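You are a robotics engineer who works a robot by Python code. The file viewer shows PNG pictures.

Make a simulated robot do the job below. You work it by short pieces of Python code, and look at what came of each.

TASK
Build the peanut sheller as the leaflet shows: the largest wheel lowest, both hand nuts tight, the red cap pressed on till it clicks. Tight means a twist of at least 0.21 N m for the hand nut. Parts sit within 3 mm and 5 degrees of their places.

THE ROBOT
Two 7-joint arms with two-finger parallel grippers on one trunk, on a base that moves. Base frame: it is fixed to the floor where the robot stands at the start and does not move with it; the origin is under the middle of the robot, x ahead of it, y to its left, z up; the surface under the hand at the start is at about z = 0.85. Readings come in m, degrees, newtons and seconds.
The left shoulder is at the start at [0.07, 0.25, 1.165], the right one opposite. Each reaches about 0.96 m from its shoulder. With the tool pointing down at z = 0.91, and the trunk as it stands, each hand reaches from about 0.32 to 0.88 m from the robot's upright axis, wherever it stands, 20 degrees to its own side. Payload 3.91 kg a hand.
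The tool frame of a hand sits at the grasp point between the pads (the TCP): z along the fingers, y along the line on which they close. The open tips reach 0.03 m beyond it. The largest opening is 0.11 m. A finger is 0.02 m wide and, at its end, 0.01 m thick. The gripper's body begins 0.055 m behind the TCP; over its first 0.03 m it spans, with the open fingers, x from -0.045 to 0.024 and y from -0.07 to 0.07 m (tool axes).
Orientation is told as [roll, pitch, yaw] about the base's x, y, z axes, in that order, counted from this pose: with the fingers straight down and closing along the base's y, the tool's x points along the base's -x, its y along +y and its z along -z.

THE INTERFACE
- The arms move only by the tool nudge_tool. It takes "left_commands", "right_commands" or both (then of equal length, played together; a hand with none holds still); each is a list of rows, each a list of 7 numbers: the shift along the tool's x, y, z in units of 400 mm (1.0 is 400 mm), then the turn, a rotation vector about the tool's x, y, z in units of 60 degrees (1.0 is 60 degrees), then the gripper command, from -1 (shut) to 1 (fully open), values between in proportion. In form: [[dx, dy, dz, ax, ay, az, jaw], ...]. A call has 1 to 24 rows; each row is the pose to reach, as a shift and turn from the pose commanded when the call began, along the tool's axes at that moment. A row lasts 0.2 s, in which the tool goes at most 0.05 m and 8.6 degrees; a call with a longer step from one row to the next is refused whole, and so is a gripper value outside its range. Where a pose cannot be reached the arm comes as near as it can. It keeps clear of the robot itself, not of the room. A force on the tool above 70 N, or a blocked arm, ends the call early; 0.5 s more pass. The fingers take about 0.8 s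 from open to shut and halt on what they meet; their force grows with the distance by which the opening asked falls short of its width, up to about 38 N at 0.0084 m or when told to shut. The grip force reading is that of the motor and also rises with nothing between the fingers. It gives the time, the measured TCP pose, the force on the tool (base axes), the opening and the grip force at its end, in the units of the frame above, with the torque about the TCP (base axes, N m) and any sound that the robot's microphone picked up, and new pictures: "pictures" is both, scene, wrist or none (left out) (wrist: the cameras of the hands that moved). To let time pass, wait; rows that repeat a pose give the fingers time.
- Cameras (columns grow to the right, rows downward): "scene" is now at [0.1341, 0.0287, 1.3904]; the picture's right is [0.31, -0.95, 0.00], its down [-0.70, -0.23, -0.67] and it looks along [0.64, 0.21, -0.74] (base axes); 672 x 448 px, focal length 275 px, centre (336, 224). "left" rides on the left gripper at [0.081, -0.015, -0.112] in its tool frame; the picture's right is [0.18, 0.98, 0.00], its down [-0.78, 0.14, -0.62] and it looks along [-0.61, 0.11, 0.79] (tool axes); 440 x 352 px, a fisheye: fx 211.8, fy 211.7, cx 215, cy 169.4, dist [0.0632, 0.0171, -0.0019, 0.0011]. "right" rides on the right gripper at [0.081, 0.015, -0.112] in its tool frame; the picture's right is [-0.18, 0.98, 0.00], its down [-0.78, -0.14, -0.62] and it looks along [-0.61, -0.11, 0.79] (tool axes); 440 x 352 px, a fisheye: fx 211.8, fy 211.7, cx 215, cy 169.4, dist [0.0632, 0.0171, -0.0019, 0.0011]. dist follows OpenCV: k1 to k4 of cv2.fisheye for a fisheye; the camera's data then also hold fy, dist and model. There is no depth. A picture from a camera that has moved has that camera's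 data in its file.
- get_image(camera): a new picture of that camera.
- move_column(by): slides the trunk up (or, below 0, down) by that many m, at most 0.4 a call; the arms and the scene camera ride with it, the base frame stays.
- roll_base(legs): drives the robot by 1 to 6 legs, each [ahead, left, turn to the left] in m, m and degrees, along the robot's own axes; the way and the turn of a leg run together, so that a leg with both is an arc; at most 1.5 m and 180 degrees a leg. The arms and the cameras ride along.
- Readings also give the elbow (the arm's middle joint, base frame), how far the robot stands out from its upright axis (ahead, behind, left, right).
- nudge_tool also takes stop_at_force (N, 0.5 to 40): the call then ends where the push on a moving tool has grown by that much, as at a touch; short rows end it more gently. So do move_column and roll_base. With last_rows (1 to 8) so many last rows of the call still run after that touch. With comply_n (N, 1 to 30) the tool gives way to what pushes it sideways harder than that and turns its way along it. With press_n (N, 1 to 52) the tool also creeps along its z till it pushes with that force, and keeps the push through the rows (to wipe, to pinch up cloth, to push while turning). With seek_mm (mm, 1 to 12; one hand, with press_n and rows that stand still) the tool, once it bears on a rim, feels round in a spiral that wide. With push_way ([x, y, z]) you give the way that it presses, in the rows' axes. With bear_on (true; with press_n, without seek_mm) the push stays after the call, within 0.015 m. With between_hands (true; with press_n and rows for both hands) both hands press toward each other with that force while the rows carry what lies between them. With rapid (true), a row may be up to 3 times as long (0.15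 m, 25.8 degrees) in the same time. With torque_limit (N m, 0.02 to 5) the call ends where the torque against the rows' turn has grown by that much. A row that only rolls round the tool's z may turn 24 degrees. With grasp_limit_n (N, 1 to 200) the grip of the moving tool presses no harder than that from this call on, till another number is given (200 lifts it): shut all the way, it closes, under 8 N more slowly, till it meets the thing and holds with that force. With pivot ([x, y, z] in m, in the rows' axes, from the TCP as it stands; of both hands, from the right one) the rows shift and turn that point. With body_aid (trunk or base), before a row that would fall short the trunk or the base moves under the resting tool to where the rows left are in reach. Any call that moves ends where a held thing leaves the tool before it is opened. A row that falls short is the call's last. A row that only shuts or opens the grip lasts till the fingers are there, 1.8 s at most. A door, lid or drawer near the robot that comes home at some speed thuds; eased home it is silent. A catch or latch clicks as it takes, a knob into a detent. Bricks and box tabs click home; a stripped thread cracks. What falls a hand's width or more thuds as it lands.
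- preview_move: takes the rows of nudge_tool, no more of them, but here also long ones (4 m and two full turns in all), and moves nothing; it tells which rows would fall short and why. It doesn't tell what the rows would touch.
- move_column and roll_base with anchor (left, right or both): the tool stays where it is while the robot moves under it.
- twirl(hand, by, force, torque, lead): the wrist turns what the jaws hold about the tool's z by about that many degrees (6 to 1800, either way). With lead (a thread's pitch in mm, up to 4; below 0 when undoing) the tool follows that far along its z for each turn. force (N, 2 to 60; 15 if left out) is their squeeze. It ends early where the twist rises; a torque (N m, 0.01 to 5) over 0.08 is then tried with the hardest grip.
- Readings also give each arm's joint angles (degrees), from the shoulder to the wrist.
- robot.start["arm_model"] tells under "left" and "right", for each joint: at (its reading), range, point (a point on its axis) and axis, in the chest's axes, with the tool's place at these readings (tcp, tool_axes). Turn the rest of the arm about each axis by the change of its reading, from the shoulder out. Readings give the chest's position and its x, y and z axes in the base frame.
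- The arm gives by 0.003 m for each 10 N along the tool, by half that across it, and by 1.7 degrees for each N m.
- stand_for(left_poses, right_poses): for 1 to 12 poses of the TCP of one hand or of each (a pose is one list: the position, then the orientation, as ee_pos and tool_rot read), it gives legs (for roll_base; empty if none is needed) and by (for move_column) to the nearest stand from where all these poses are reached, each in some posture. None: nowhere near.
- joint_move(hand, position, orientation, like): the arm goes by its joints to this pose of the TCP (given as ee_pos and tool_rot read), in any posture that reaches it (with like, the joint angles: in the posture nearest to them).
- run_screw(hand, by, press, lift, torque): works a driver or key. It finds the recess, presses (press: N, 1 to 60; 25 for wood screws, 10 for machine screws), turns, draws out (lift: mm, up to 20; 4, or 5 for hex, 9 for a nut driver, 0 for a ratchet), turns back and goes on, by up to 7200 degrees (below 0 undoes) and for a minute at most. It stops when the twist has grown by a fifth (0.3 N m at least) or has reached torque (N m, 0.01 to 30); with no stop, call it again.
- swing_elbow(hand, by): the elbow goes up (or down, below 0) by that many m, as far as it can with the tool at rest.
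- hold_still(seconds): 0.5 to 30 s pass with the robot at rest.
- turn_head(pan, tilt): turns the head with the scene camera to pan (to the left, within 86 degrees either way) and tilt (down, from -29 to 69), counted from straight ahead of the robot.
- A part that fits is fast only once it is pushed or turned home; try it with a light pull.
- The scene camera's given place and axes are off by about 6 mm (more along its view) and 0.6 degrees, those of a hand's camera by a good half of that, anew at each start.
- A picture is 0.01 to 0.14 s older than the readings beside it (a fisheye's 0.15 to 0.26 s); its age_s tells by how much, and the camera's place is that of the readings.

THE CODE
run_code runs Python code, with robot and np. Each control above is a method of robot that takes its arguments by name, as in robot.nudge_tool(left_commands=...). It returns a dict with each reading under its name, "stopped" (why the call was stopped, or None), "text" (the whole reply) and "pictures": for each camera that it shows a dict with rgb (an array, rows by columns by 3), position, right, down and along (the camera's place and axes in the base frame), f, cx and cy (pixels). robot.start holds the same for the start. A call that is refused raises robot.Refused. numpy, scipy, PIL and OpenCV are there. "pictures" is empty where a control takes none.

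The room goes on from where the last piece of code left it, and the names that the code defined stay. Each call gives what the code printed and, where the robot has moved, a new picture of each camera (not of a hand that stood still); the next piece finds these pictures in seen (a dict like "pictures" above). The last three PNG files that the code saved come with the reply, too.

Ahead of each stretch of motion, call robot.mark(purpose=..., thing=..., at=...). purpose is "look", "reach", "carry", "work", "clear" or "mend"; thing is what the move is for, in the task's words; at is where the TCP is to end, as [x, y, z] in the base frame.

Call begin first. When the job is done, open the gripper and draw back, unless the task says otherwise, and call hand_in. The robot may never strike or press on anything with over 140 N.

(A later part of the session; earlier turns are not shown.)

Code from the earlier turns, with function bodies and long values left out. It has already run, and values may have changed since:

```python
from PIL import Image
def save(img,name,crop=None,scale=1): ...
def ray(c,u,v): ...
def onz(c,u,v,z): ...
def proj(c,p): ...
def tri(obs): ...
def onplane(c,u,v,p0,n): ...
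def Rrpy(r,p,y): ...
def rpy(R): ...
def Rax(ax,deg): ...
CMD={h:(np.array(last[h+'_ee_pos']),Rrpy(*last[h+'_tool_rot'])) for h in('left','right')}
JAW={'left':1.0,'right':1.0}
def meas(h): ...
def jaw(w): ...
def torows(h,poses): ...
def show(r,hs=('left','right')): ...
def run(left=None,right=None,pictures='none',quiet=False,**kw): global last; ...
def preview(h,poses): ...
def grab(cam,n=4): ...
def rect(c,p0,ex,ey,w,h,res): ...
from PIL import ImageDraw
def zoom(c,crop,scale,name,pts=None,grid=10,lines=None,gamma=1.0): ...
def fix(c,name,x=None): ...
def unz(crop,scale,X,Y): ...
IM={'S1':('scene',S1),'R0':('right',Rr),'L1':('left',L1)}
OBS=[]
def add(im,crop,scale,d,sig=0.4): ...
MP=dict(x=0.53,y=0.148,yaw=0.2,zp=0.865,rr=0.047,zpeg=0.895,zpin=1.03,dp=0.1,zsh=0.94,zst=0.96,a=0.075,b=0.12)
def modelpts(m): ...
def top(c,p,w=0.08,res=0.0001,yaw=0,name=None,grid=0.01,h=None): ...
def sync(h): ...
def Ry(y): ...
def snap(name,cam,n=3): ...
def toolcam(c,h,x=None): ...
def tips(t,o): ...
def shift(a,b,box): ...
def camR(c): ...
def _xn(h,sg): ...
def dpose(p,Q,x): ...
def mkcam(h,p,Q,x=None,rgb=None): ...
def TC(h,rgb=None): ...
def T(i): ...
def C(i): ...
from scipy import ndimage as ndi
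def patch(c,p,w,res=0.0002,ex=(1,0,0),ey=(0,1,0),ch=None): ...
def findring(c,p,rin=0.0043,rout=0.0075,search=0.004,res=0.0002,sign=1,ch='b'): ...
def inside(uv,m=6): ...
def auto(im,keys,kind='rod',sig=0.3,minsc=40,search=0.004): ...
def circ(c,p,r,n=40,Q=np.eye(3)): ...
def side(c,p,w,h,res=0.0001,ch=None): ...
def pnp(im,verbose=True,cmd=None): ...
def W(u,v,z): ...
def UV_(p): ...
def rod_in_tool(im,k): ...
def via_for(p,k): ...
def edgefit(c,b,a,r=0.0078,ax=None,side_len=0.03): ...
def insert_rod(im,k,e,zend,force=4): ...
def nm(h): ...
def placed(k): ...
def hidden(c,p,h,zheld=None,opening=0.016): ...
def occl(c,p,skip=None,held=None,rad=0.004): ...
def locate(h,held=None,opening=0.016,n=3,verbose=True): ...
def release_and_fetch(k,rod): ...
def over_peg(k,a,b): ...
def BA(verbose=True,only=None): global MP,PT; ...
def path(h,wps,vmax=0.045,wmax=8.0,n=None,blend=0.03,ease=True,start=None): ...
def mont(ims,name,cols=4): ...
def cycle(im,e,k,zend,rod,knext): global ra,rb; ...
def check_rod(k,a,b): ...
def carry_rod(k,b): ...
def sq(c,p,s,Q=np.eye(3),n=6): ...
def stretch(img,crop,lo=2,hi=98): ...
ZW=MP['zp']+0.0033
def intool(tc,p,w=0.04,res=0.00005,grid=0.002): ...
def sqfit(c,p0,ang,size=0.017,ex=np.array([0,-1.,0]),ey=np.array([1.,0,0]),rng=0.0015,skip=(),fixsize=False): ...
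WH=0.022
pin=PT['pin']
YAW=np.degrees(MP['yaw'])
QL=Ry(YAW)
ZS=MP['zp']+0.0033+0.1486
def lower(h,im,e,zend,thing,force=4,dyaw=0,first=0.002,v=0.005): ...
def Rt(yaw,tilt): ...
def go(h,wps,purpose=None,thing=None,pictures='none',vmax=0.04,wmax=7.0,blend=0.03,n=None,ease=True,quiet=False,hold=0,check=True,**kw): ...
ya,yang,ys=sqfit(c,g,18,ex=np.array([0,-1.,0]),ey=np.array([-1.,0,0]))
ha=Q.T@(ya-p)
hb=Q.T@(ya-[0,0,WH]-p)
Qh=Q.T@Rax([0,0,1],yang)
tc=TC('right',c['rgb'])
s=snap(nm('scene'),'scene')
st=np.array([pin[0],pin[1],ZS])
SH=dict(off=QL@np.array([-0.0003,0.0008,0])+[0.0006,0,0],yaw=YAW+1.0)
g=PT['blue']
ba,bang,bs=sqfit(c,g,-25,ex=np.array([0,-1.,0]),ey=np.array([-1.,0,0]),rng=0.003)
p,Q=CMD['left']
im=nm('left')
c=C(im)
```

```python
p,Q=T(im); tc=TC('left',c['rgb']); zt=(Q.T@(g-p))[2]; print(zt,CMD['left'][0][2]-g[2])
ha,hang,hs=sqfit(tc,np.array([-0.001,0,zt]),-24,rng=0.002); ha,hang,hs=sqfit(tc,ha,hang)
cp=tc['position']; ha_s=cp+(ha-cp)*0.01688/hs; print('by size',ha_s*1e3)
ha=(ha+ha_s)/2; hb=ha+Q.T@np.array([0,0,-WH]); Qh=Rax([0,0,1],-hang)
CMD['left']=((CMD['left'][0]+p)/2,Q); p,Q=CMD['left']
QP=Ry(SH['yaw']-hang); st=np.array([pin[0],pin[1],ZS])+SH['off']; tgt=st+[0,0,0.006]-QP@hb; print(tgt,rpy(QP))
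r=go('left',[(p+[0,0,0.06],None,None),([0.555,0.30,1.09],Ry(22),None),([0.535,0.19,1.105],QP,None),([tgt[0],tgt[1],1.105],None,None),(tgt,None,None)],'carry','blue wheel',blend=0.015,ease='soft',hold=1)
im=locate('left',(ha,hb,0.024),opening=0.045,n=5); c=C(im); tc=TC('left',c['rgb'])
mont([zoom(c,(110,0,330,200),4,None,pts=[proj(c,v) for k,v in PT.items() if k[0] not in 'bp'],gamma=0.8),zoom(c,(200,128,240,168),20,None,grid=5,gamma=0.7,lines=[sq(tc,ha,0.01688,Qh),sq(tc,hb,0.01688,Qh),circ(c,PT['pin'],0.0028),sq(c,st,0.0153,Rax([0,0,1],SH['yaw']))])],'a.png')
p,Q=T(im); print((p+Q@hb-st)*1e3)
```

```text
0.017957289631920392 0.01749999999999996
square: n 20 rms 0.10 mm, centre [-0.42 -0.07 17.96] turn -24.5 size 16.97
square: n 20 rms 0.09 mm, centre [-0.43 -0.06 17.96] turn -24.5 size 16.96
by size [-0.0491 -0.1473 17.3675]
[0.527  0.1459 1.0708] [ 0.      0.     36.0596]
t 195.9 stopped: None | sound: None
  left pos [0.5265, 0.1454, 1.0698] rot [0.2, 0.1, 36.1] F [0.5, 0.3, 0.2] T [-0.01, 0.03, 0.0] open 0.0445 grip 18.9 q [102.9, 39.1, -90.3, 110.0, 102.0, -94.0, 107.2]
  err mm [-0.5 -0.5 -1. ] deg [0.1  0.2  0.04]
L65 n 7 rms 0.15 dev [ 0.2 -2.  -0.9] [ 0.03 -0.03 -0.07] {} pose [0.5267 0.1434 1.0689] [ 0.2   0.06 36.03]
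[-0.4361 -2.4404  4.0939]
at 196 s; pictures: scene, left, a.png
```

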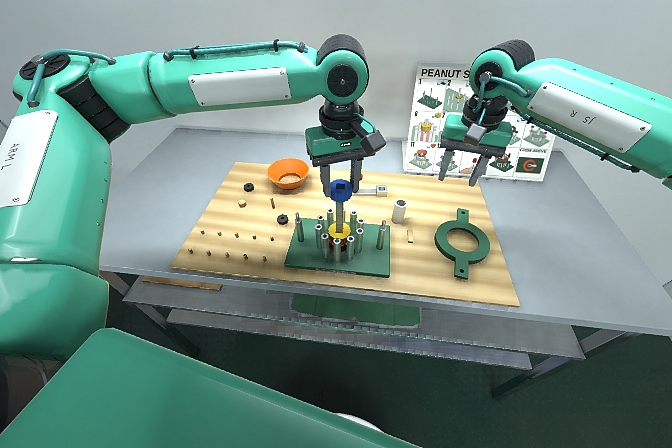

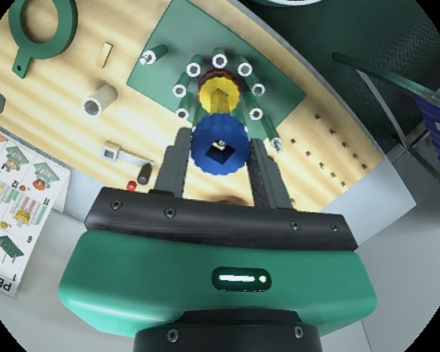

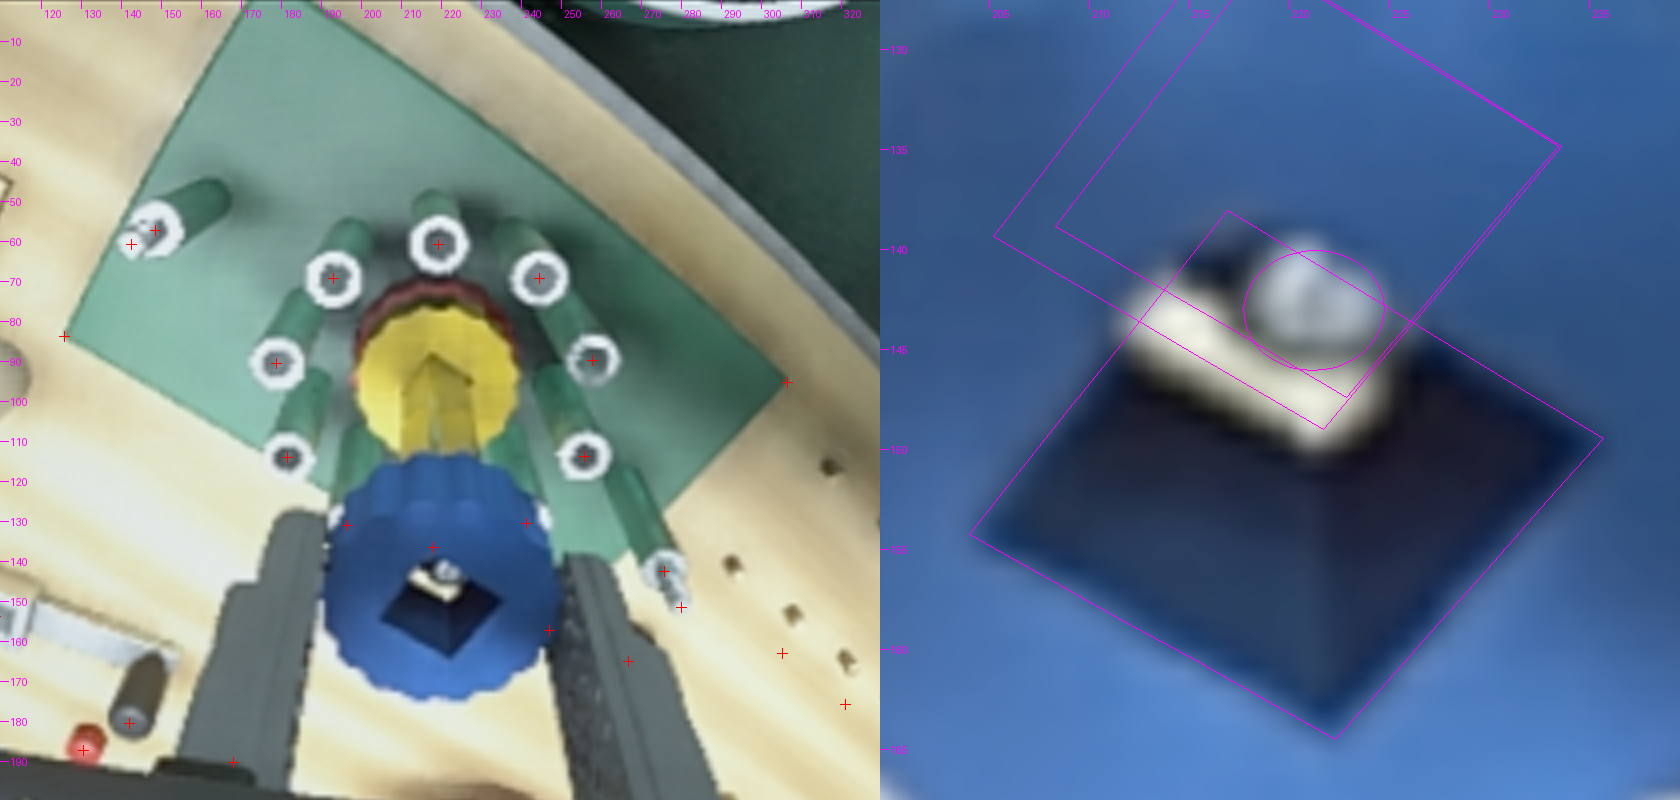

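```python
def lower(h,im,e,zend,thing,force=4,dyaw=0,first=0.002,v=0.005):
    p,Q=T(im); CMD[h]=(p,Q); t=p-[e[0],e[1],0]; Q=Rax([0,0,1],dyaw)@Q
    pp=[(t+[0,0,-first/2],Q,JAW[h]),(t+[0,0,-first],Q,JAW[h])]
    z=t[2]-first; n=max(1,int(np.ceil(abs(z-zend)/v)))
    pp+=[(np.array([t[0],t[1],zz]),Q,JAW[h]) for zz in np.linspace(z,zend,n+1)[1:]]
    robot.mark(purpose='carry',thing=thing,at=[float(x) for x in pp[-1][0]])
    return run(**{h:pp},stop_at_force=force)
r=lower('left',im,np.array([0.0002,-0.0019,0]),0.9895,'blue wheel',7)
im=locate('left',(ha,hb,0.024),opening=0.045,n=3); c=C(im); tc=TC('left',c['rgb'])
mont([zoom(c,(110,0,330,200),4,None,gamma=0.8),zoom(c,(200,128,240,168),20,None,grid=5,gamma=0.7,lines=[sq(tc,ha,0.01688,Qh),sq(tc,hb,0.01688,Qh),circ(c,PT['pin'],0.0028),sq(c,st,0.0153,Rax([0,0,1],SH['yaw']))])],'a.png')
p,Q=T(im); print((p+Q@hb-st)*1e3)
```

```text
t 197.3 stopped: stopped in row 4 (left hand): the force on the tool changed by as much as was asked; the commanded pose now lies on the row's line, as far along as the tool got | sound: None
  left pos [0.5263, 0.1474, 1.0672] rot [0.3, 0.1, 35.8] F [0.1, -0.5, -1.0] T [-0.01, -0.02, 0.01] open 0.0445 grip 18.4 q [103.5, 39.4, -91.2, 110.2, 102.2, -93.5, 107.0]
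L66 n 7 rms 0.13 dev [-0.1 -0.7 -0.1] [-0.01 -0.02  0.05] {} pose [0.5262 0.1467 1.0671] [ 0.28  0.09 35.85]
[-1.0102  0.8986  2.2966]
at 197 s; pictures: scene, a.png
```

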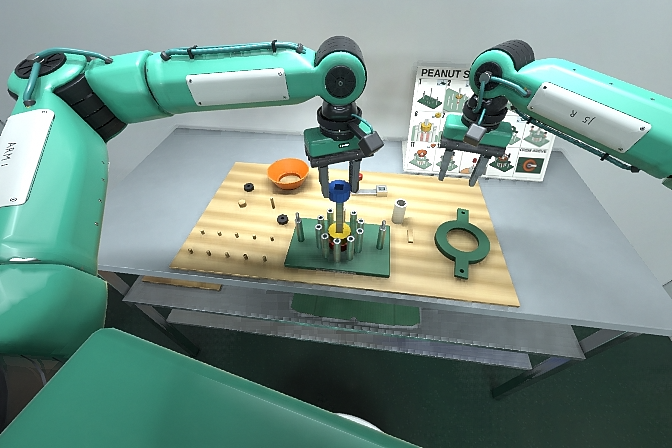

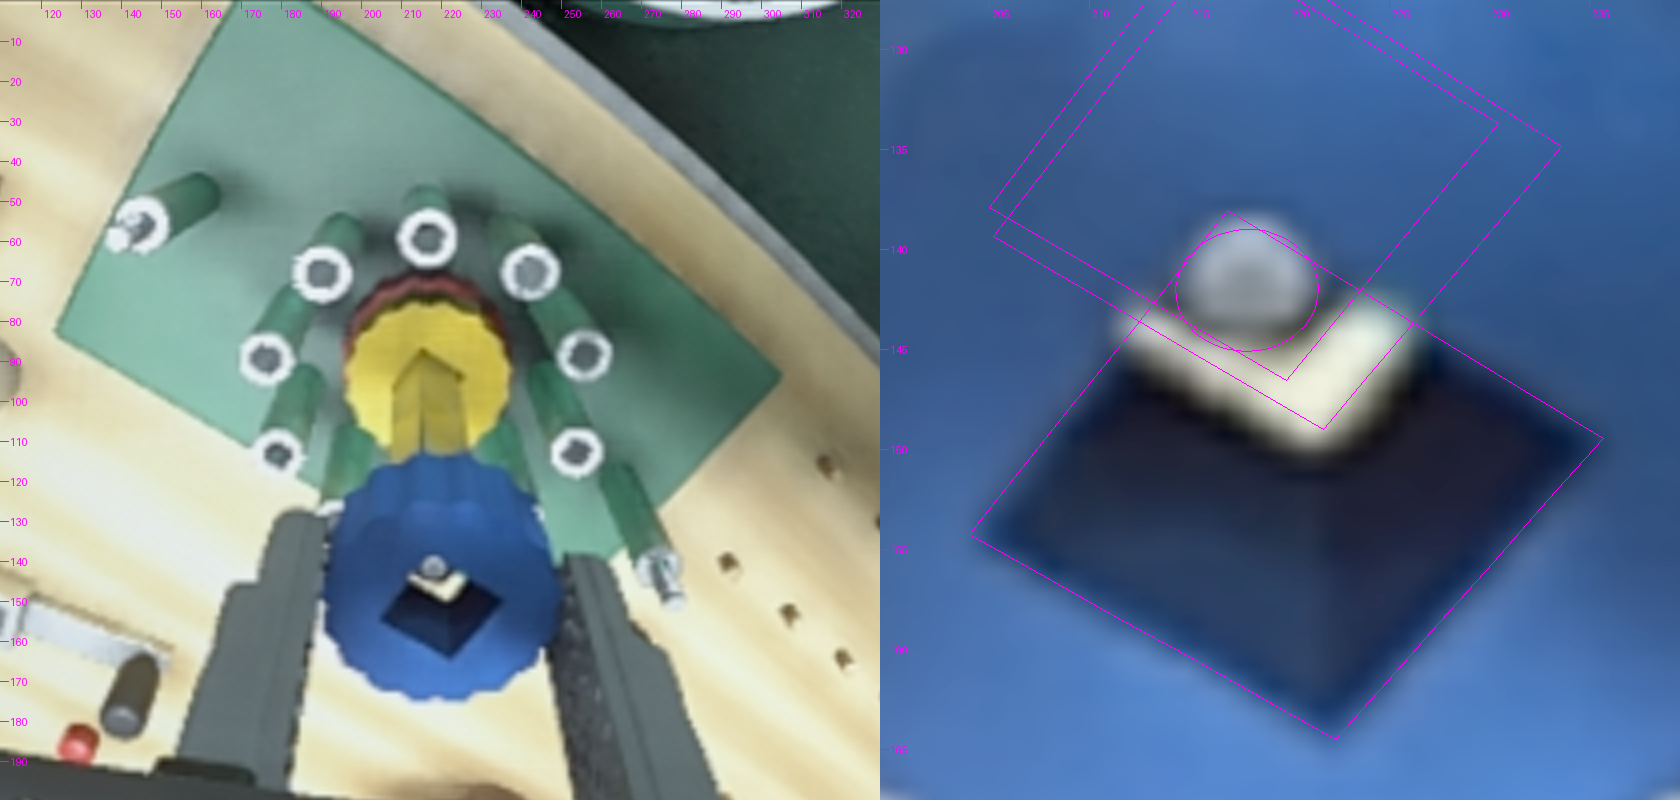

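```python
r=lower('left',im,np.array([-0.0002,0.0009,0]),0.9895,'blue wheel',7,first=0.0006)
im=locate('left',(ha,hb,0.024),opening=0.045,n=3); c=C(im); tc=TC('left',c['rgb'])
mont([zoom(c,(110,0,330,200),4,None,gamma=0.8),zoom(c,(200,128,240,168),20,None,grid=5,gamma=0.7,lines=[sq(tc,ha,0.01688,Qh),sq(tc,hb,0.01688,Qh),circ(c,PT['pin'],0.0028),sq(c,st,0.0153,Rax([0,0,1],SH['yaw']))])],'a.png')
p,Q=T(im); print((p+Q@hb-st)*1e3)
```

```text
t 201.3 stopped: None | sound: None
  left pos [0.5258, 0.1464, 0.9898] rot [0.2, 0.2, 35.8] F [0.1, -3.5, 0.0] T [-0.07, 0.01, 0.0] open 0.0445 grip 18.2 q [96.5, 39.9, -94.4, 112.1, 94.4, -87.9, 107.9]
L67 n 5 rms 0.30 dev [ 0.3 -0.6  2. ] [-0.01 -0.02  0.08] {} pose [0.5261 0.1458 0.9918] [ 0.18  0.19 35.88]
[ -1.0705  -0.1443 -72.9987]
at 201 s; pictures: scene, left, a.png
```

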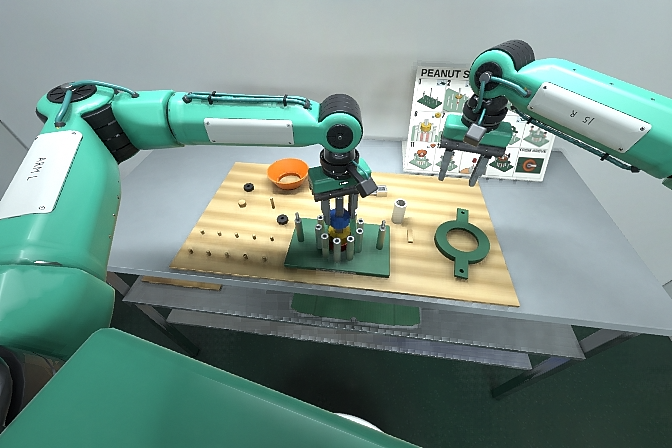

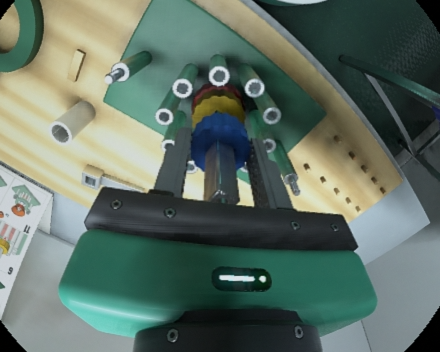

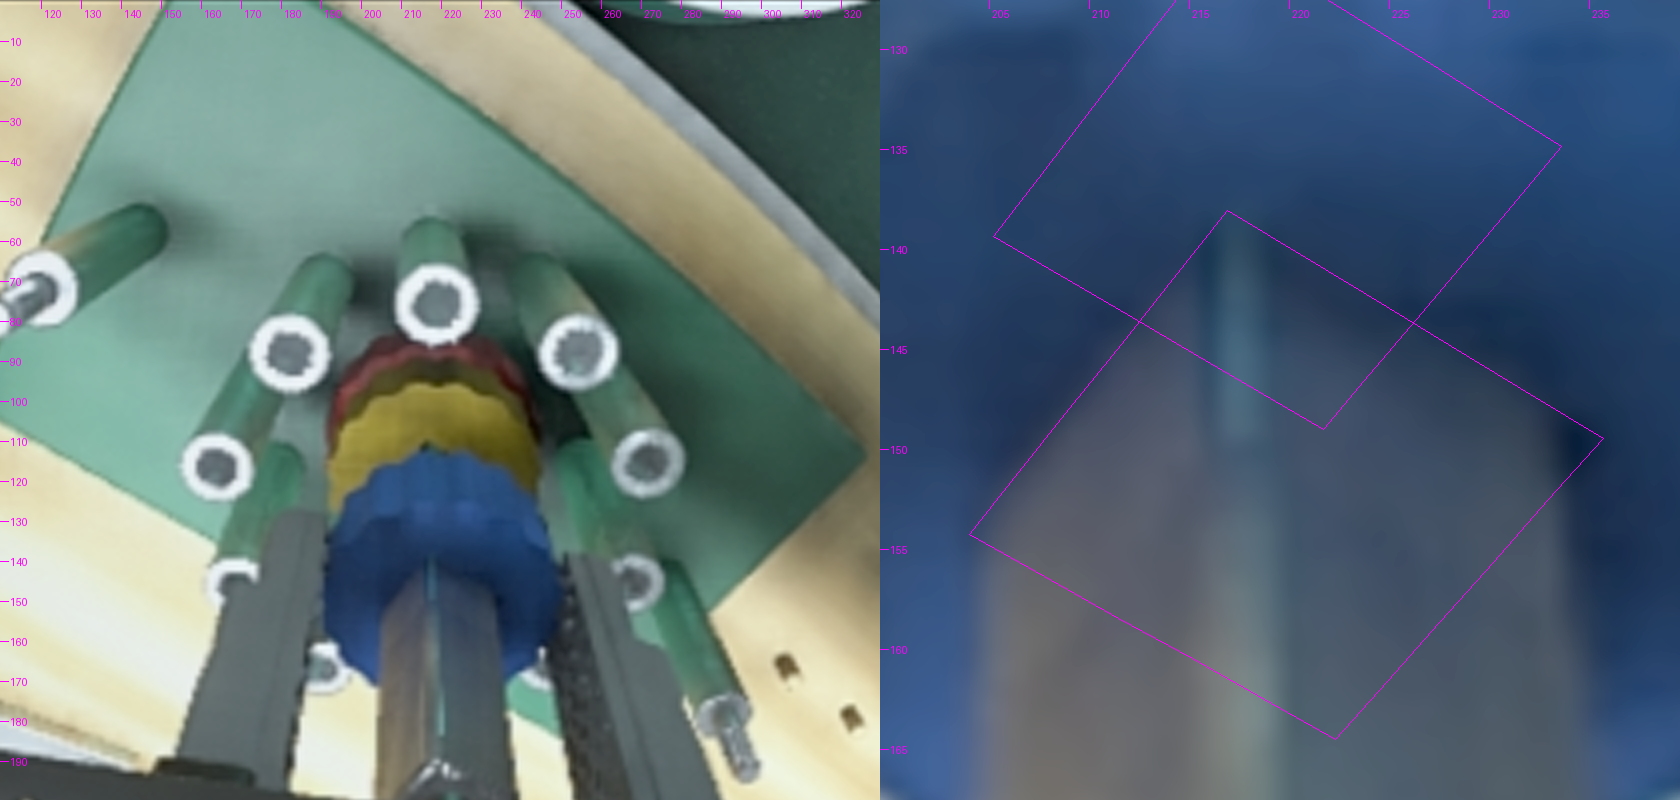

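```python
p,Q=CMD['left']; p=p-[0,0,0.002]; CMD['left']=(p,Q)
robot.mark(purpose='clear',thing='blue wheel',at=[0.525,0.40,1.05])
r=run(left=[(p,Q,jaw(0.058))])
r=go('left',[([p[0],p[1],1.09],None,None),([0.526,0.24,1.09],Ry(25),None),([0.525,0.40,1.05],Ry(10),jaw(0.046))],blend=0.02,ease='soft')
iml=locate('left',(np.array([0,0,0.06]),np.array([0,0,0.061]),0.001),opening=0.046,n=4); s=snap(nm('scene'),'scene')
imr=locate('right',opening=0.051,n=4); c=C(imr)
for k,rin,rout in(('ringN',0.0045,0.009),('ringF',0.0045,0.009),('sleeve',0.0113,0.015)):
    q,sc=findring(c,PT[k],rin,rout,ch=None); print(k,q-PT[k],sc); OBS.append((imr,k,*proj(c,q),0.3))
BA(only=2); c=C(imr); print(PT['sleeve'],PT['ringN'],PT['ringF'])
mont([top(c,PT['sleeve'],0.05,0.0001,grid=0.005),Image.fromarray(side(C('R9'),PT['sleeve']-[0,0,0.03],0.05,0.11,0.0002)),zoom(s,(310,185,370,270),8,None),zoom(C(iml),(0,0,220,150),5,None,pts=[proj(C(iml),v) for k,v in PT.items() if k[0] not in 'bpr'])],'a.png',3)
```

```text
t 201.9 stopped: None | sound: None
  left pos [0.5256, 0.1475, 0.989] rot [0.2, 0.2, 35.8] F [0.4, 0.2, -0.3] T [-0.02, 0.01, -0.06] open 0.0575 grip 0.1 q [96.4, 39.9, -94.4, 112.1, 94.5, -88.0, 107.8]
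t 205.7 stopped: None | sound: None
  left pos [0.5254, 0.3992, 1.0513] rot [-0.2, -0.1, 10.2] F [0.3, -0.1, -0.1] T [0.0, -0.01, 0.01] open 0.0469 grip 0.1 q [99.1, 69.4, -88.4, 108.8, 96.2, -98.3, 50.0]
  err mm [ 0.4 -0.8  1.3] deg [-0.18 -0.13  0.2 ]
L68 n 5 rms 0.17 dev [-0.2  1.1  0.6] [ 0.05  0.13 -0.03] {} pose [0.5252 0.4003 1.0519] [-0.13  0.02 10.17]
R70 n 2 rms 0.12 dev [ 0.6 -0.2 -0.7] [-0.04  0.04 -0.06] {} pose [ 0.6545 -0.0754  1.0501] [ 0.16 -0.16 -0.46]
ringN [-0.0005 -0.0019  0.    ] 27.22062873840332
ringF [ 0.0001 -0.0012  0.    ] 83.09603881835938
sleeve [ 0.0001 -0.0013  0.    ] 121.62834167480469
scene [  2.1  -4.5 -10.5] [-0.04  0.03  0.45] sd [1.5 1.7 1.3]
left [ 4.  -4.  -1.5] [-0.14 -0.25  0.14] sd [0.4 0.2 0.7]
right [ 2.1  3.3 -4. ] [-0.37 -0.63 -0.  ] sd [0.4 0.3 0.7]
x 0.5260 y 0.1451 yaw 0.1832 zp 0.8740 rr 0.0480 zpeg 0.9043 zpin 1.0379 dp 0.0949 zsh 0.9439 zst 0.9659 a 0.0734 b 0.1182 fw 0.0094 fo 0.0007 fz 0.0302
L68 rms 0.08 dev [-0.1  1.   0.7] [ 0.04  0.12 -0.02] {}
R70 rms 0.19 dev [ 0.5  0.6 -1.4] [-0.03  0.01 -0.03] {}
[0.6594 0.0264 0.9212] [ 0.5336 -0.1355  0.8741] [ 0.7234 -0.1356  0.8741]
at 206 s; pictures: scene, left, a.png
```

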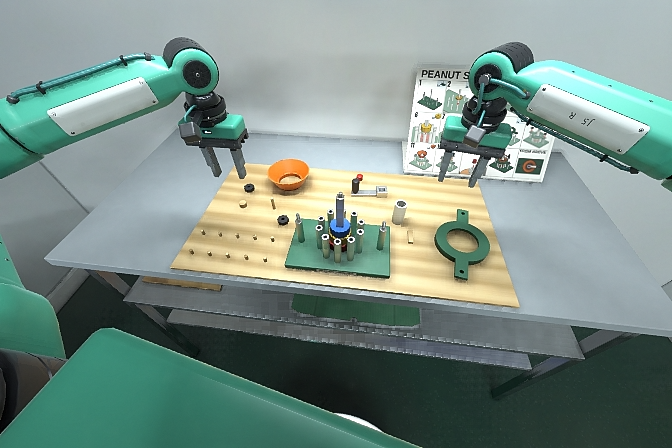

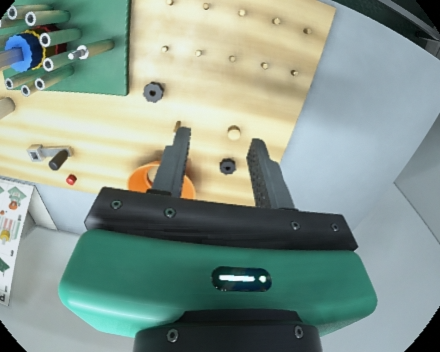

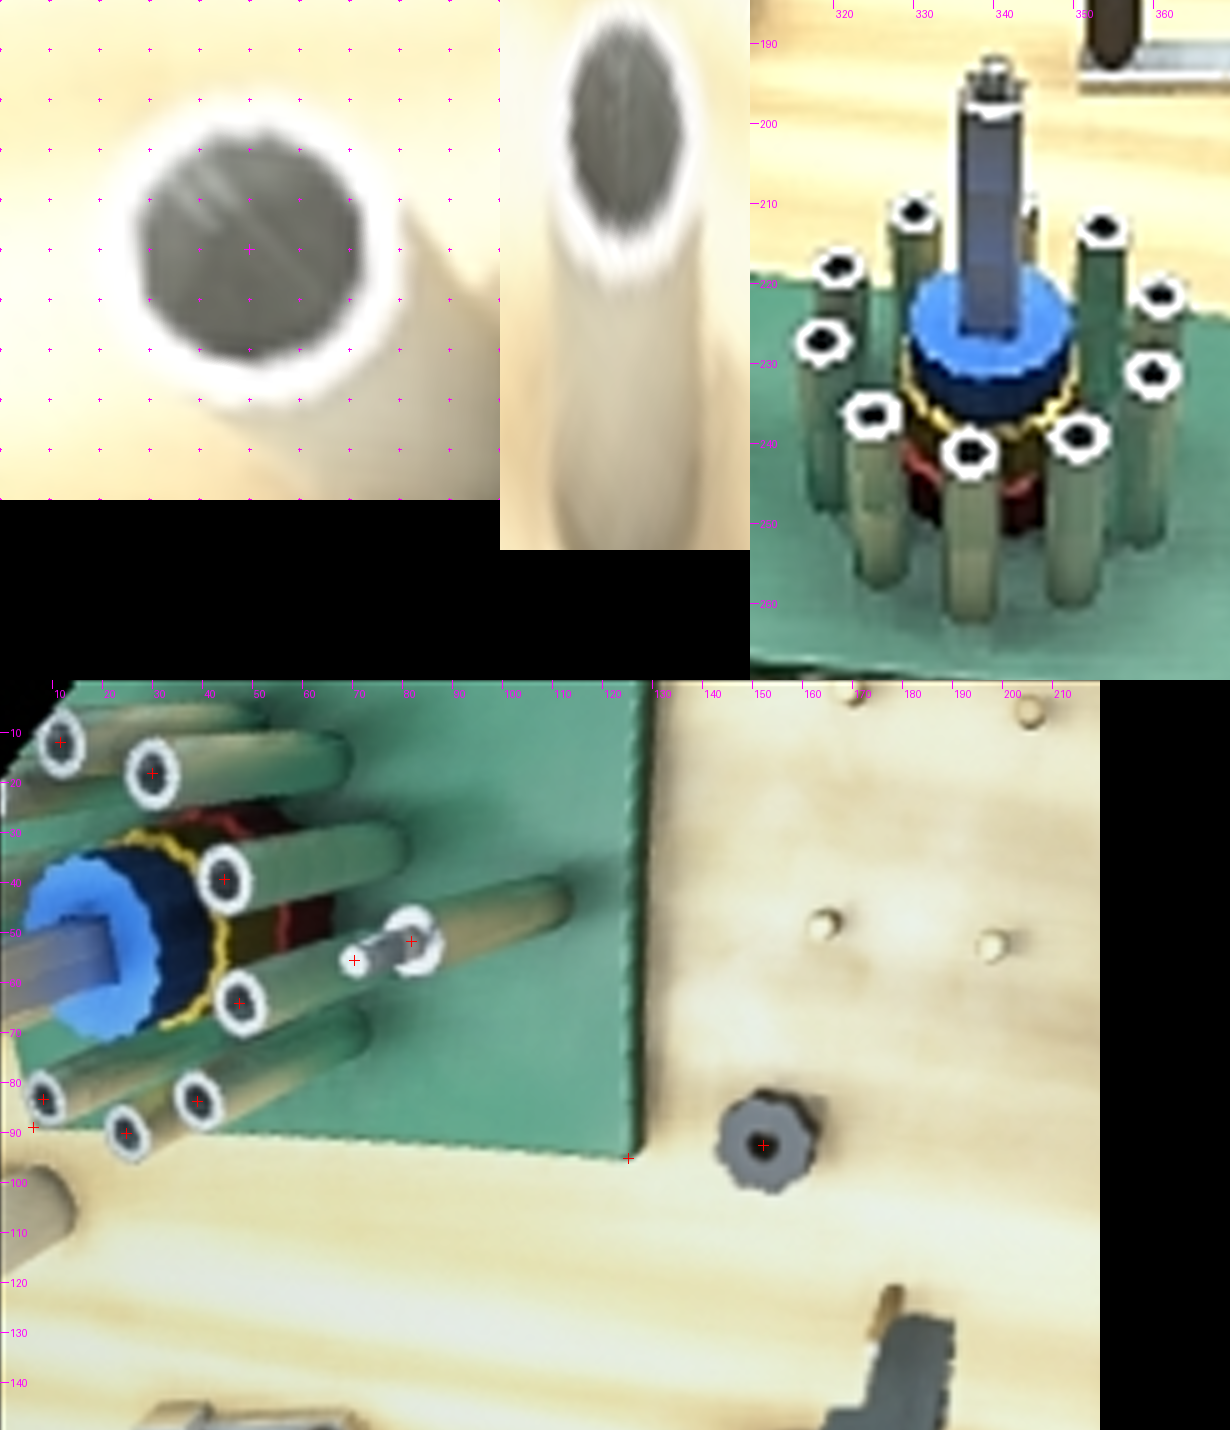

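```python
pin=PT['pin']; ZW=MP['zp']+0.0033; ZS=ZW+0.1486; YAW=np.degrees(MP['yaw']); QL=Ry(YAW)
CMD['right']=T(imr); CMD['left']=T(iml); g=PT['sleeve']
r=go('right',[(g+[0,0,0.085],Ry(0),jaw(0.048)),(g+[0,0,0.008],None,jaw(0.044))],'reach','sleeve',blend=0.025,ease='soft')
p,Q=CMD['right']; r=run(right=[(p,Q,-1.0)],grasp_limit_n=16)
im=nm('right'); snap(im,'right',4); pnp(im); c=C(im)
zoom(c,(0,0,440,200),4,'a.png',pts=[proj(c,v) for k,v in PT.items() if k[0] not in 'bp'],lines=[circ(c,g,0.0116),circ(c,g,0.0155),circ(c,np.array([g[0],g[1],0.859]),0.0155)],grid=20)
```

```text
t 208.0 stopped: None | sound: None
  right pos [0.6585, 0.0269, 0.9283] rot [-0.2, 0.0, -0.2] F [0.4, -0.3, -0.5] T [0.01, 0.01, 0.04] open 0.0444 grip 0.0 q [86.8, 9.2, -91.2, 71.8, -92.7, 87.3, -117.2]
  err mm [-0.9  0.5 -0.9] deg [-0.2  0.  -0.2]
t 209.2 stopped: None | sound: None
  right pos [0.6596, 0.0261, 0.9301] rot [0.1, 0.1, -0.1] F [0.0, 1.2, -0.1] T [-0.01, 0.01, -0.01] open 0.0298 grip 14.0 q [86.8, 9.3, -91.1, 71.8, -92.7, 87.2, -117.3]
at 209 s; pictures: scene, right, a.png
```

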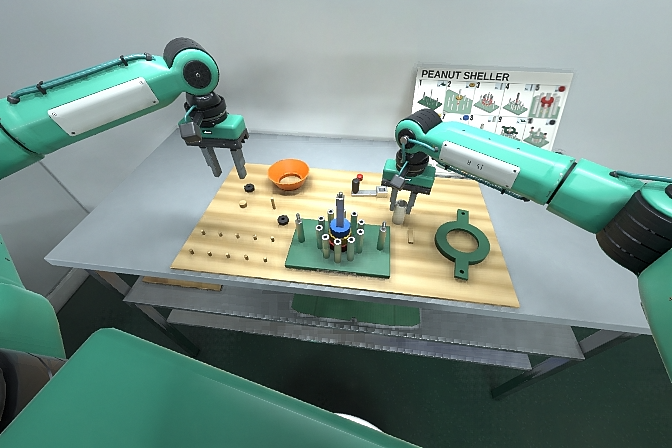

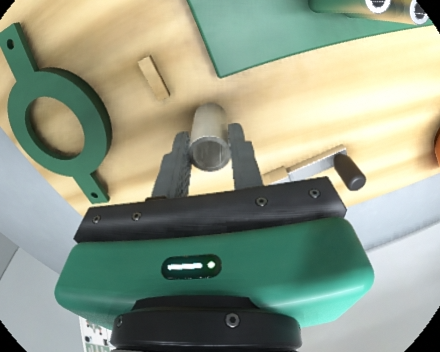

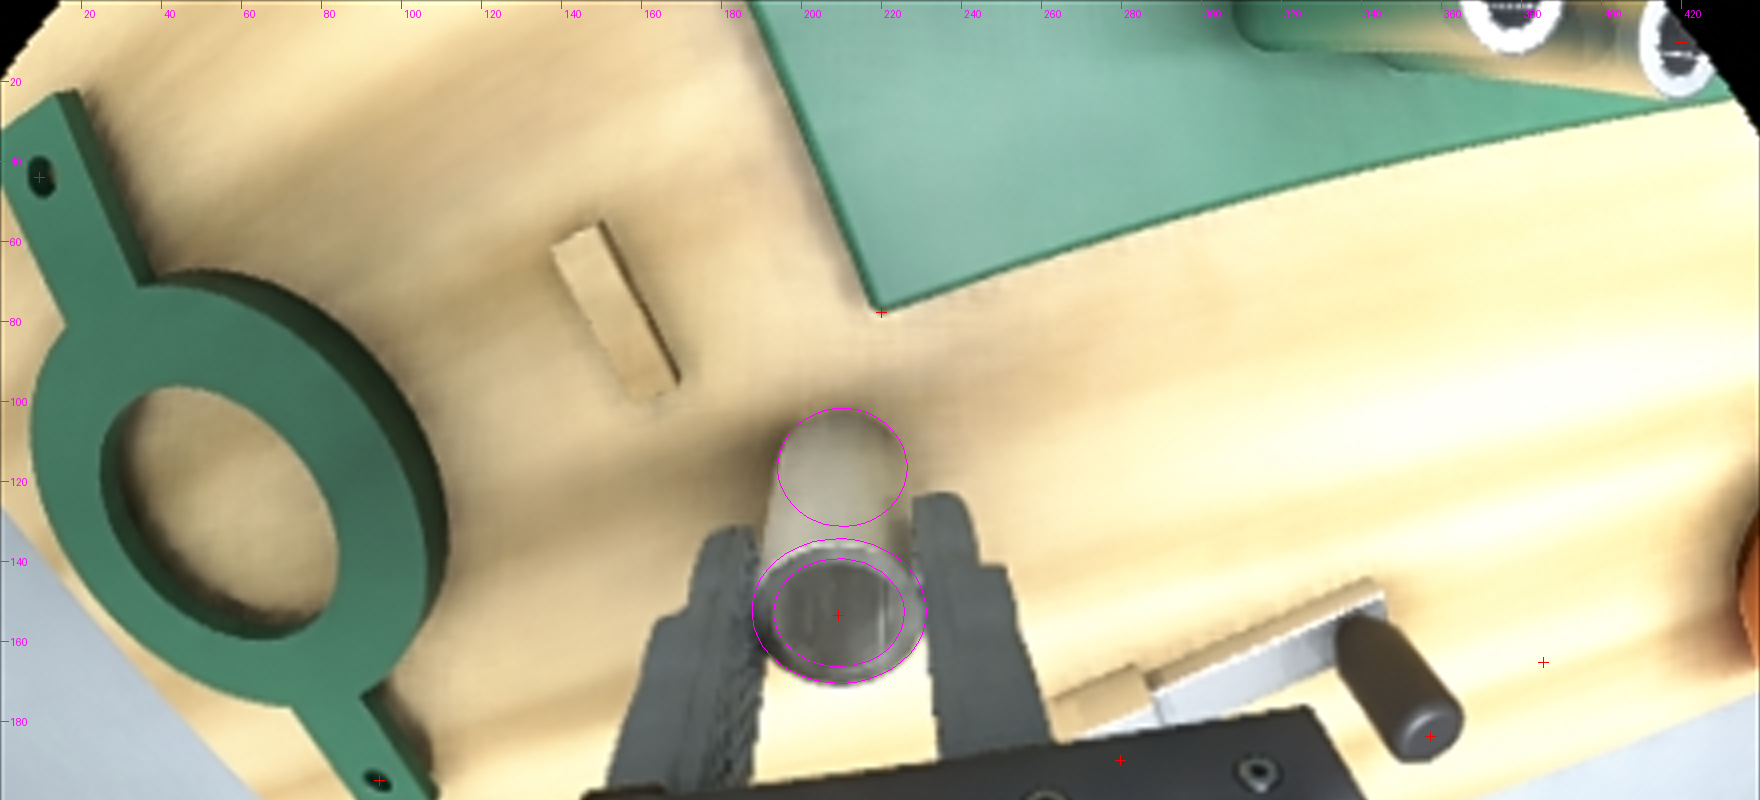

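```python
add(im,(0,0),4,dict(ringN=(41,176),ringF=(377,780),cFR=(880,314),t0=(1680,44)),0.4); pnp(im); p,Q=T(im); CMD['right']=(p,Q)
def circfit(c,p0,r,ex=np.array([1.,0,0]),ey=np.array([0,1.,0]),angs=None,rng=0.0015,fixr=False,quiet=False):
    im=ndi.gaussian_filter(c['rgb'].astype(np.float32),(0.4,0.4,0)); x=np.array([0,0,r]); angs=np.radians(np.arange(0,360,12) if angs is None else angs)
    for it in range(3):
        A=[];B=[];Wt=[]
        for t in angs:
            ds=np.arange(-rng,rng+1e-6,0.0001); pr=0
            for w in(-0.0005/r,0,0.0005/r):
                n=np.array([np.cos(t+w),np.sin(t+w)]); Pp=p0+(x[0]+(x[2]+ds)*n[0])[:,None]*ex+(x[1]+(x[2]+ds)*n[1])[:,None]*ey; uv=proj(c,Pp).T[::-1]
                pr=pr+np.stack([ndi.map_coordinates(im[...,k],uv,order=3) for k in range(3)],1)/3
            gr=np.linalg.norm(np.gradient(ndi.gaussian_filter1d(pr,2,axis=0,mode='nearest'),axis=0),axis=1); k=gr.argmax()
            if 0<k<len(ds)-1: A.append([np.cos(t),np.sin(t),0 if fixr else 1]); B.append(ds[k]); Wt.append(min(gr[k],1.5))
        A=np.array(A);B=np.array(B);Wt=np.sqrt(Wt); w=Wt.copy()
        for _ in range(4):
            d=np.linalg.lstsq(A*w[:,None],B*w,rcond=None)[0]; r_=B-A@d; w=Wt/np.sqrt(1+(r_/0.0003)**2)
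        x+=d
    q=p0+x[0]*ex+x[1]*ey
    if not quiet: print('circle: n %d rms %.2f mm, centre'%(len(B),np.sqrt(np.mean(r_**2))*1e3),np.round(q*1e3,2),'dia %.2f'%(x[2]*2e3))
    return q,x[2]
va=Q.T@(g-p); vb=Q.T@(np.array([g[0],g[1],0.859])-p); print(va*1e3,vb*1e3); tc=TC('right',IM[im][1]['rgb'])
va,_=circfit(tc,va,0.0116); vb2,_=circfit(tc,vb,0.0152,angs=np.arange(-80,101,10),fixr=True)
vb=np.array([vb[0],va[1],vb[2]])
st=np.array([pin[0],pin[1],ZS])+SH['off']; QP=Q; tgt=st+[-0.0008,0,0.006]-QP@vb
r=go('right',[(p+[0,0,0.09],None,None),([0.575,0.10,1.135],QP,None),([tgt[0],tgt[1],1.135],None,None),(tgt,None,None)],'carry','sleeve',blend=0.015,ease='soft',hold=1)
im=locate('right',(va,vb,0.016),opening=0.03,n=5); c=C(im); tc=TC('right',c['rgb'])
vb3,_=circfit(tc,vb,0.0152,angs=np.arange(-80,101,10),fixr=True); va3,_=circfit(tc,va,0.0116)
mont([zoom(c,(110,0,330,200),4,None,pts=[proj(c,v) for k,v in PT.items() if k[0] not in 'bp'],gamma=0.8),zoom(c,(180,70,240,175),9,None,grid=5,lines=[circ(tc,va,0.0116),circ(tc,vb,0.0152),sq(c,st,0.0153,Rax([0,0,1],SH['yaw'])),sq(c,st-[0,0,0.082],0.0153,Rax([0,0,1],SH['yaw'])),sq(c,st-[0,0,0.035],0.0153,Rax([0,0,1],SH['yaw']))])],'a.png')
p,Q=T(im); print((p+Q@vb-st)*1e3,(p+Q@vb3-st)*1e3)
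```

```text
R71 n 4 rms 0.34 dev [-0.2  0.2 -0.7] [-0.05 -0.06  0.03] {} pose [0.6594 0.0263 0.9294] [ 0.05  0.04 -0.07]
[0.0627 0.1    8.2582] [ 0.0146  0.0499 70.4322]
circle: n 30 rms 0.55 mm, centre [-0.37 -0.6   8.26] dia 22.80
circle: n 19 rms 0.33 mm, centre [ 0.25  0.2  70.43] dia 30.40
t 212.1 stopped: None | sound: None
  right pos [0.5252, 0.146, 1.1029] rot [0.0, 0.1, -0.1] F [-0.6, -0.7, -0.2] T [-0.02, 0.0, -0.03] open 0.0298 grip 13.8 q [100.2, -1.8, -82.4, 80.9, -81.3, 98.5, -95.9]
  err mm [-0.8 -0.5  0.6] deg [-0.05  0.06 -0.03]
R72 n 8 rms 0.07 dev [ 0.   0.6 -0.9] [ 0.02 -0.03 -0.02] {} pose [0.5252 0.1466 1.102 ] [ 0.02  0.07 -0.12]
circle: n 19 rms 0.63 mm, centre [ 0.27  0.45 70.43] dia 30.40
circle: n 30 rms 0.34 mm, centre [-0.83 -0.1   8.26] dia 23.40
[-1.6317  0.1078  5.6114] [-1.8833  1.1524  5.612 ]
at 212 s; pictures: scene, right, a.png
```

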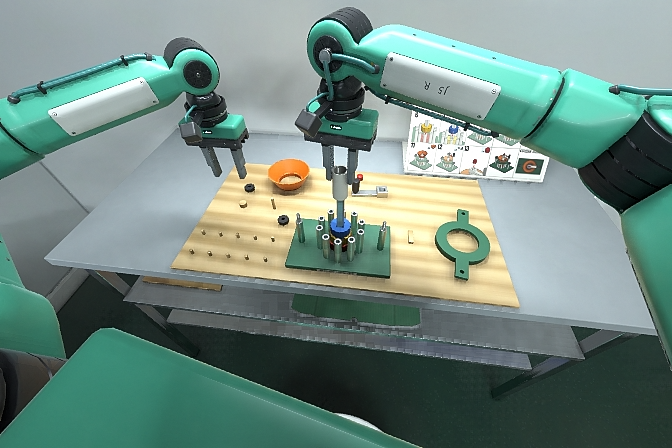

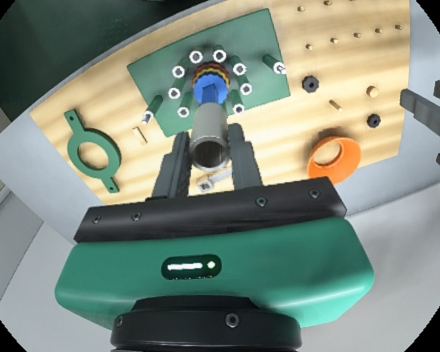

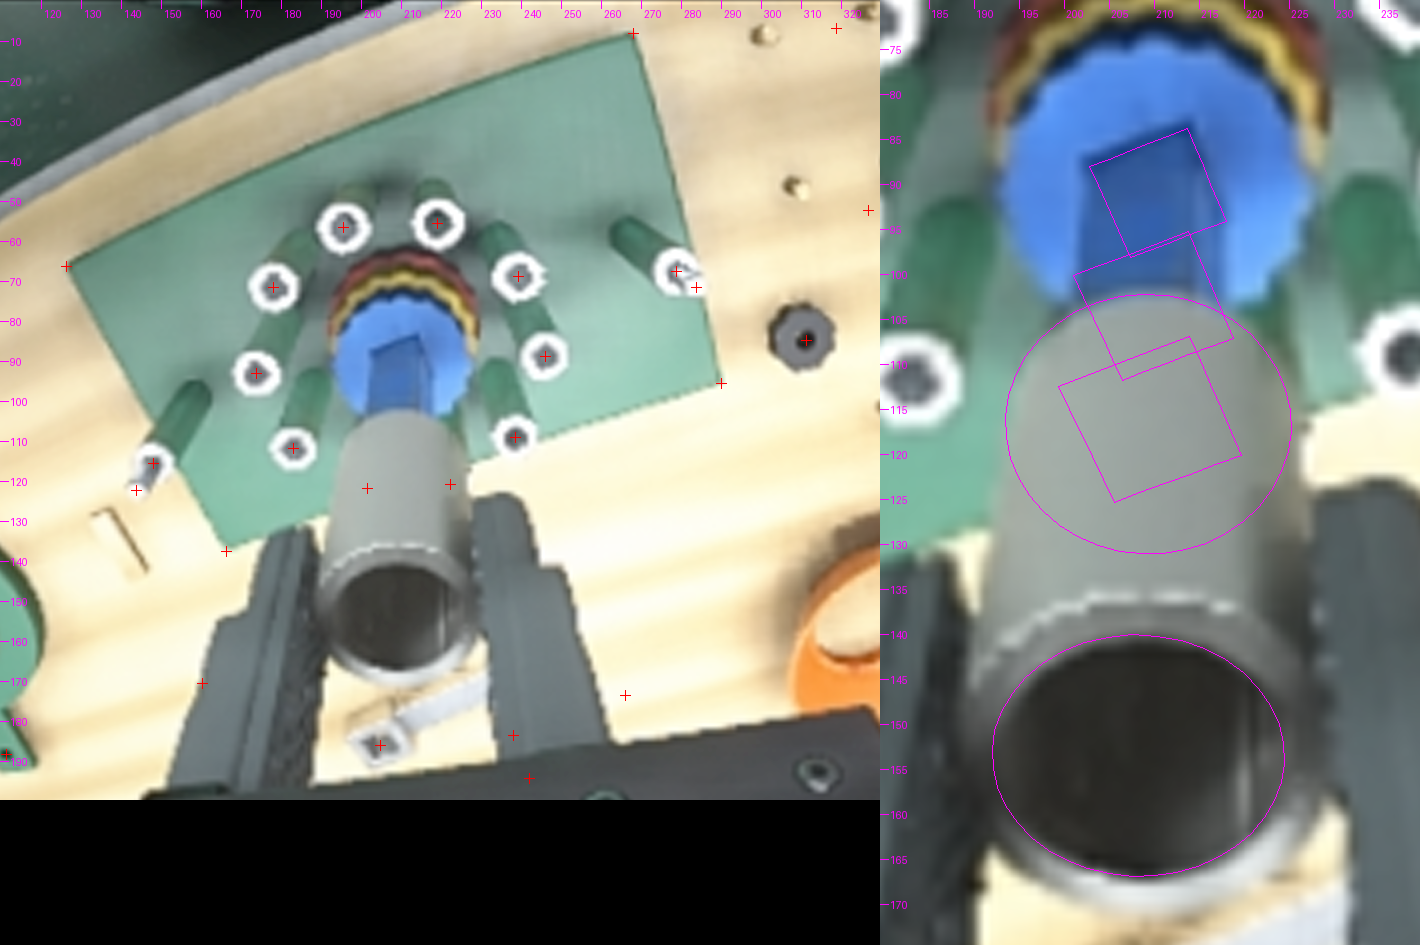

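```python
vb[1]=0.0001
r=lower('right',im,np.array([-0.0006,0.0006,0]),ZW+0.066+vb[2]-0.002,'sleeve',6.5)
im=locate('right',(va,vb,0.016),opening=0.03,n=3); c=C(im); tc=TC('right',c['rgb'])
mont([zoom(c,(110,0,330,200),4,None,gamma=0.8),zoom(c,(180,70,240,200),7,None,grid=5,lines=[circ(tc,va,0.0116),circ(tc,vb,0.0152)])],'a.png')
p,Q=T(im); print((p+Q@vb-st)*1e3,(p+Q@vb)[2]-ZW)
```

```text
t 216.8 stopped: stopped in row 20 (right hand): the force on the tool changed by as much as was asked; the commanded pose now lies on the row's line, as far along as the tool got | sound: None
  right pos [0.5265, 0.1443, 1.0151] rot [0.0, 0.1, -0.1] F [-2.1, 0.5, 0.8] T [0.01, 0.01, -0.03] open 0.0298 grip 13.7 q [93.7, -0.9, -87.6, 83.7, -86.8, 92.5, -95.2]
R73 n 6 rms 0.10 dev [ 0.2  0.7 -0. ] [ 0.01 -0.06 -0.01] {} pose [0.5267 0.145  1.0151] [ 0.01  0.04 -0.11]
[ -0.1377  -0.8533 -81.2481] 0.06735189610886982
at 217 s; pictures: scene, right, a.png
```

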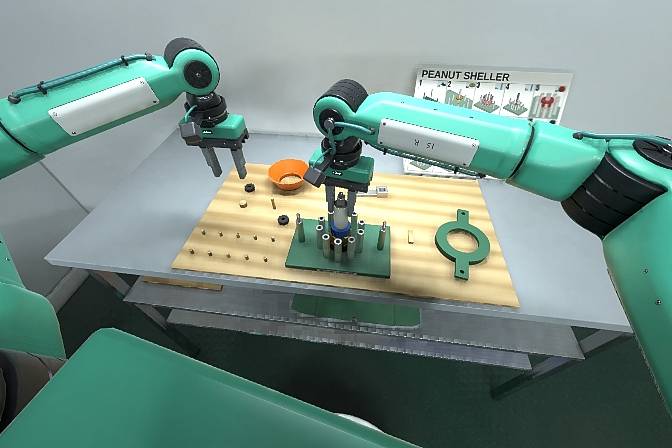

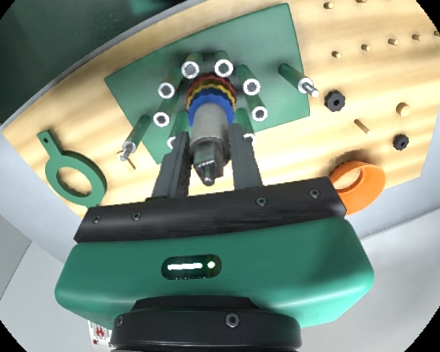

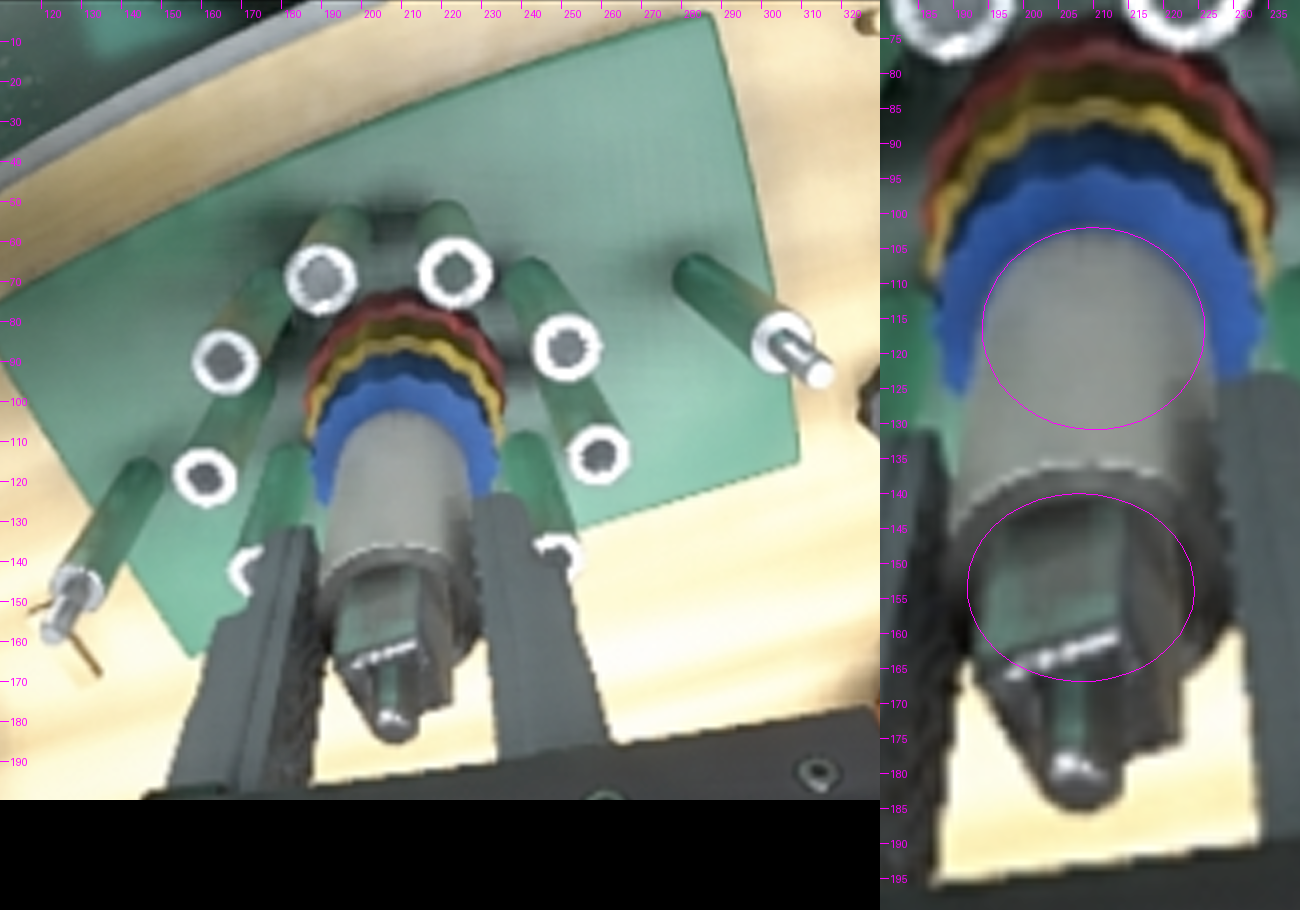

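```python
rc=(PT['ringN']+PT['ringF'])/2; print(rc,np.linalg.norm(PT['ringN']-PT['ringF']))
for i in('R70','R9','R71'):
    circfit(C(i),rc,0.037,rng=0.002); circfit(C(i),rc,0.0615,angs=[a for a in range(0,360,10) if 20<a%180<160],rng=0.002)
a=top(C('R70'),rc,0.15,0.00025,h=0.24,grid=0.01)
c71=C('R71')
b=Image.fromarray(rect(c71,rc+[0,0.012,-0.005],(-1,0,0),(0,0,-1),0.24,0.06,0.00025))
b2=Image.fromarray(rect(C('R5'),rc+[0,0.012,-0.005],(-1,0,0),(0,0,-1),0.24,0.06,0.00025))
b3=Image.fromarray(rect(C('L28'),rc+[0,0.012,-0.005],(-1,0,0),(0,0,-1),0.24,0.06,0.00025))
mont([b,b2,b3],'t.png',1); mont([a,Image.open('t.png')],'a.png')
tc=TC('right',IM['R57'][1]['rgb']); im_=Image.fromarray(rect(tc,np.array([0.0095,0,-0.005]),(0,1,0),(0,0,1),0.06,0.08,0.0001)); d=ImageDraw.Draw(im_)
for k in range(-6,7): d.line([300+k*50,0,300+k*50,800],fill=(255,0,255))
for k in range(-8,9): d.line([0,450+k*50,600,450+k*50],fill=(255,0,255))
mont([im_,zoom(c71,(0,10,120,210),4,None,gamma=0.7)],'b.png')
```

```text
[ 0.6285 -0.1355  0.8741] 0.18981243057161398
circle: n 30 rms 0.66 mm, centre [ 628.4  -135.37  874.11] dia 75.44
circle: n 26 rms 0.53 mm, centre [ 627.86 -134.8   874.11] dia 126.02
circle: n 30 rms 0.62 mm, centre [ 628.73 -135.53  874.11] dia 75.93
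circle: n 26 rms 0.47 mm, centre [ 628.55 -135.7   874.11] dia 125.51
circle: n 30 rms 0.18 mm, centre [ 628.48 -135.72  874.11] dia 75.95
circle: n 26 rms 0.37 mm, centre [ 628.56 -135.8   874.11] dia 126.19
at 217 s; pictures: t.png, a.png, b.png
```

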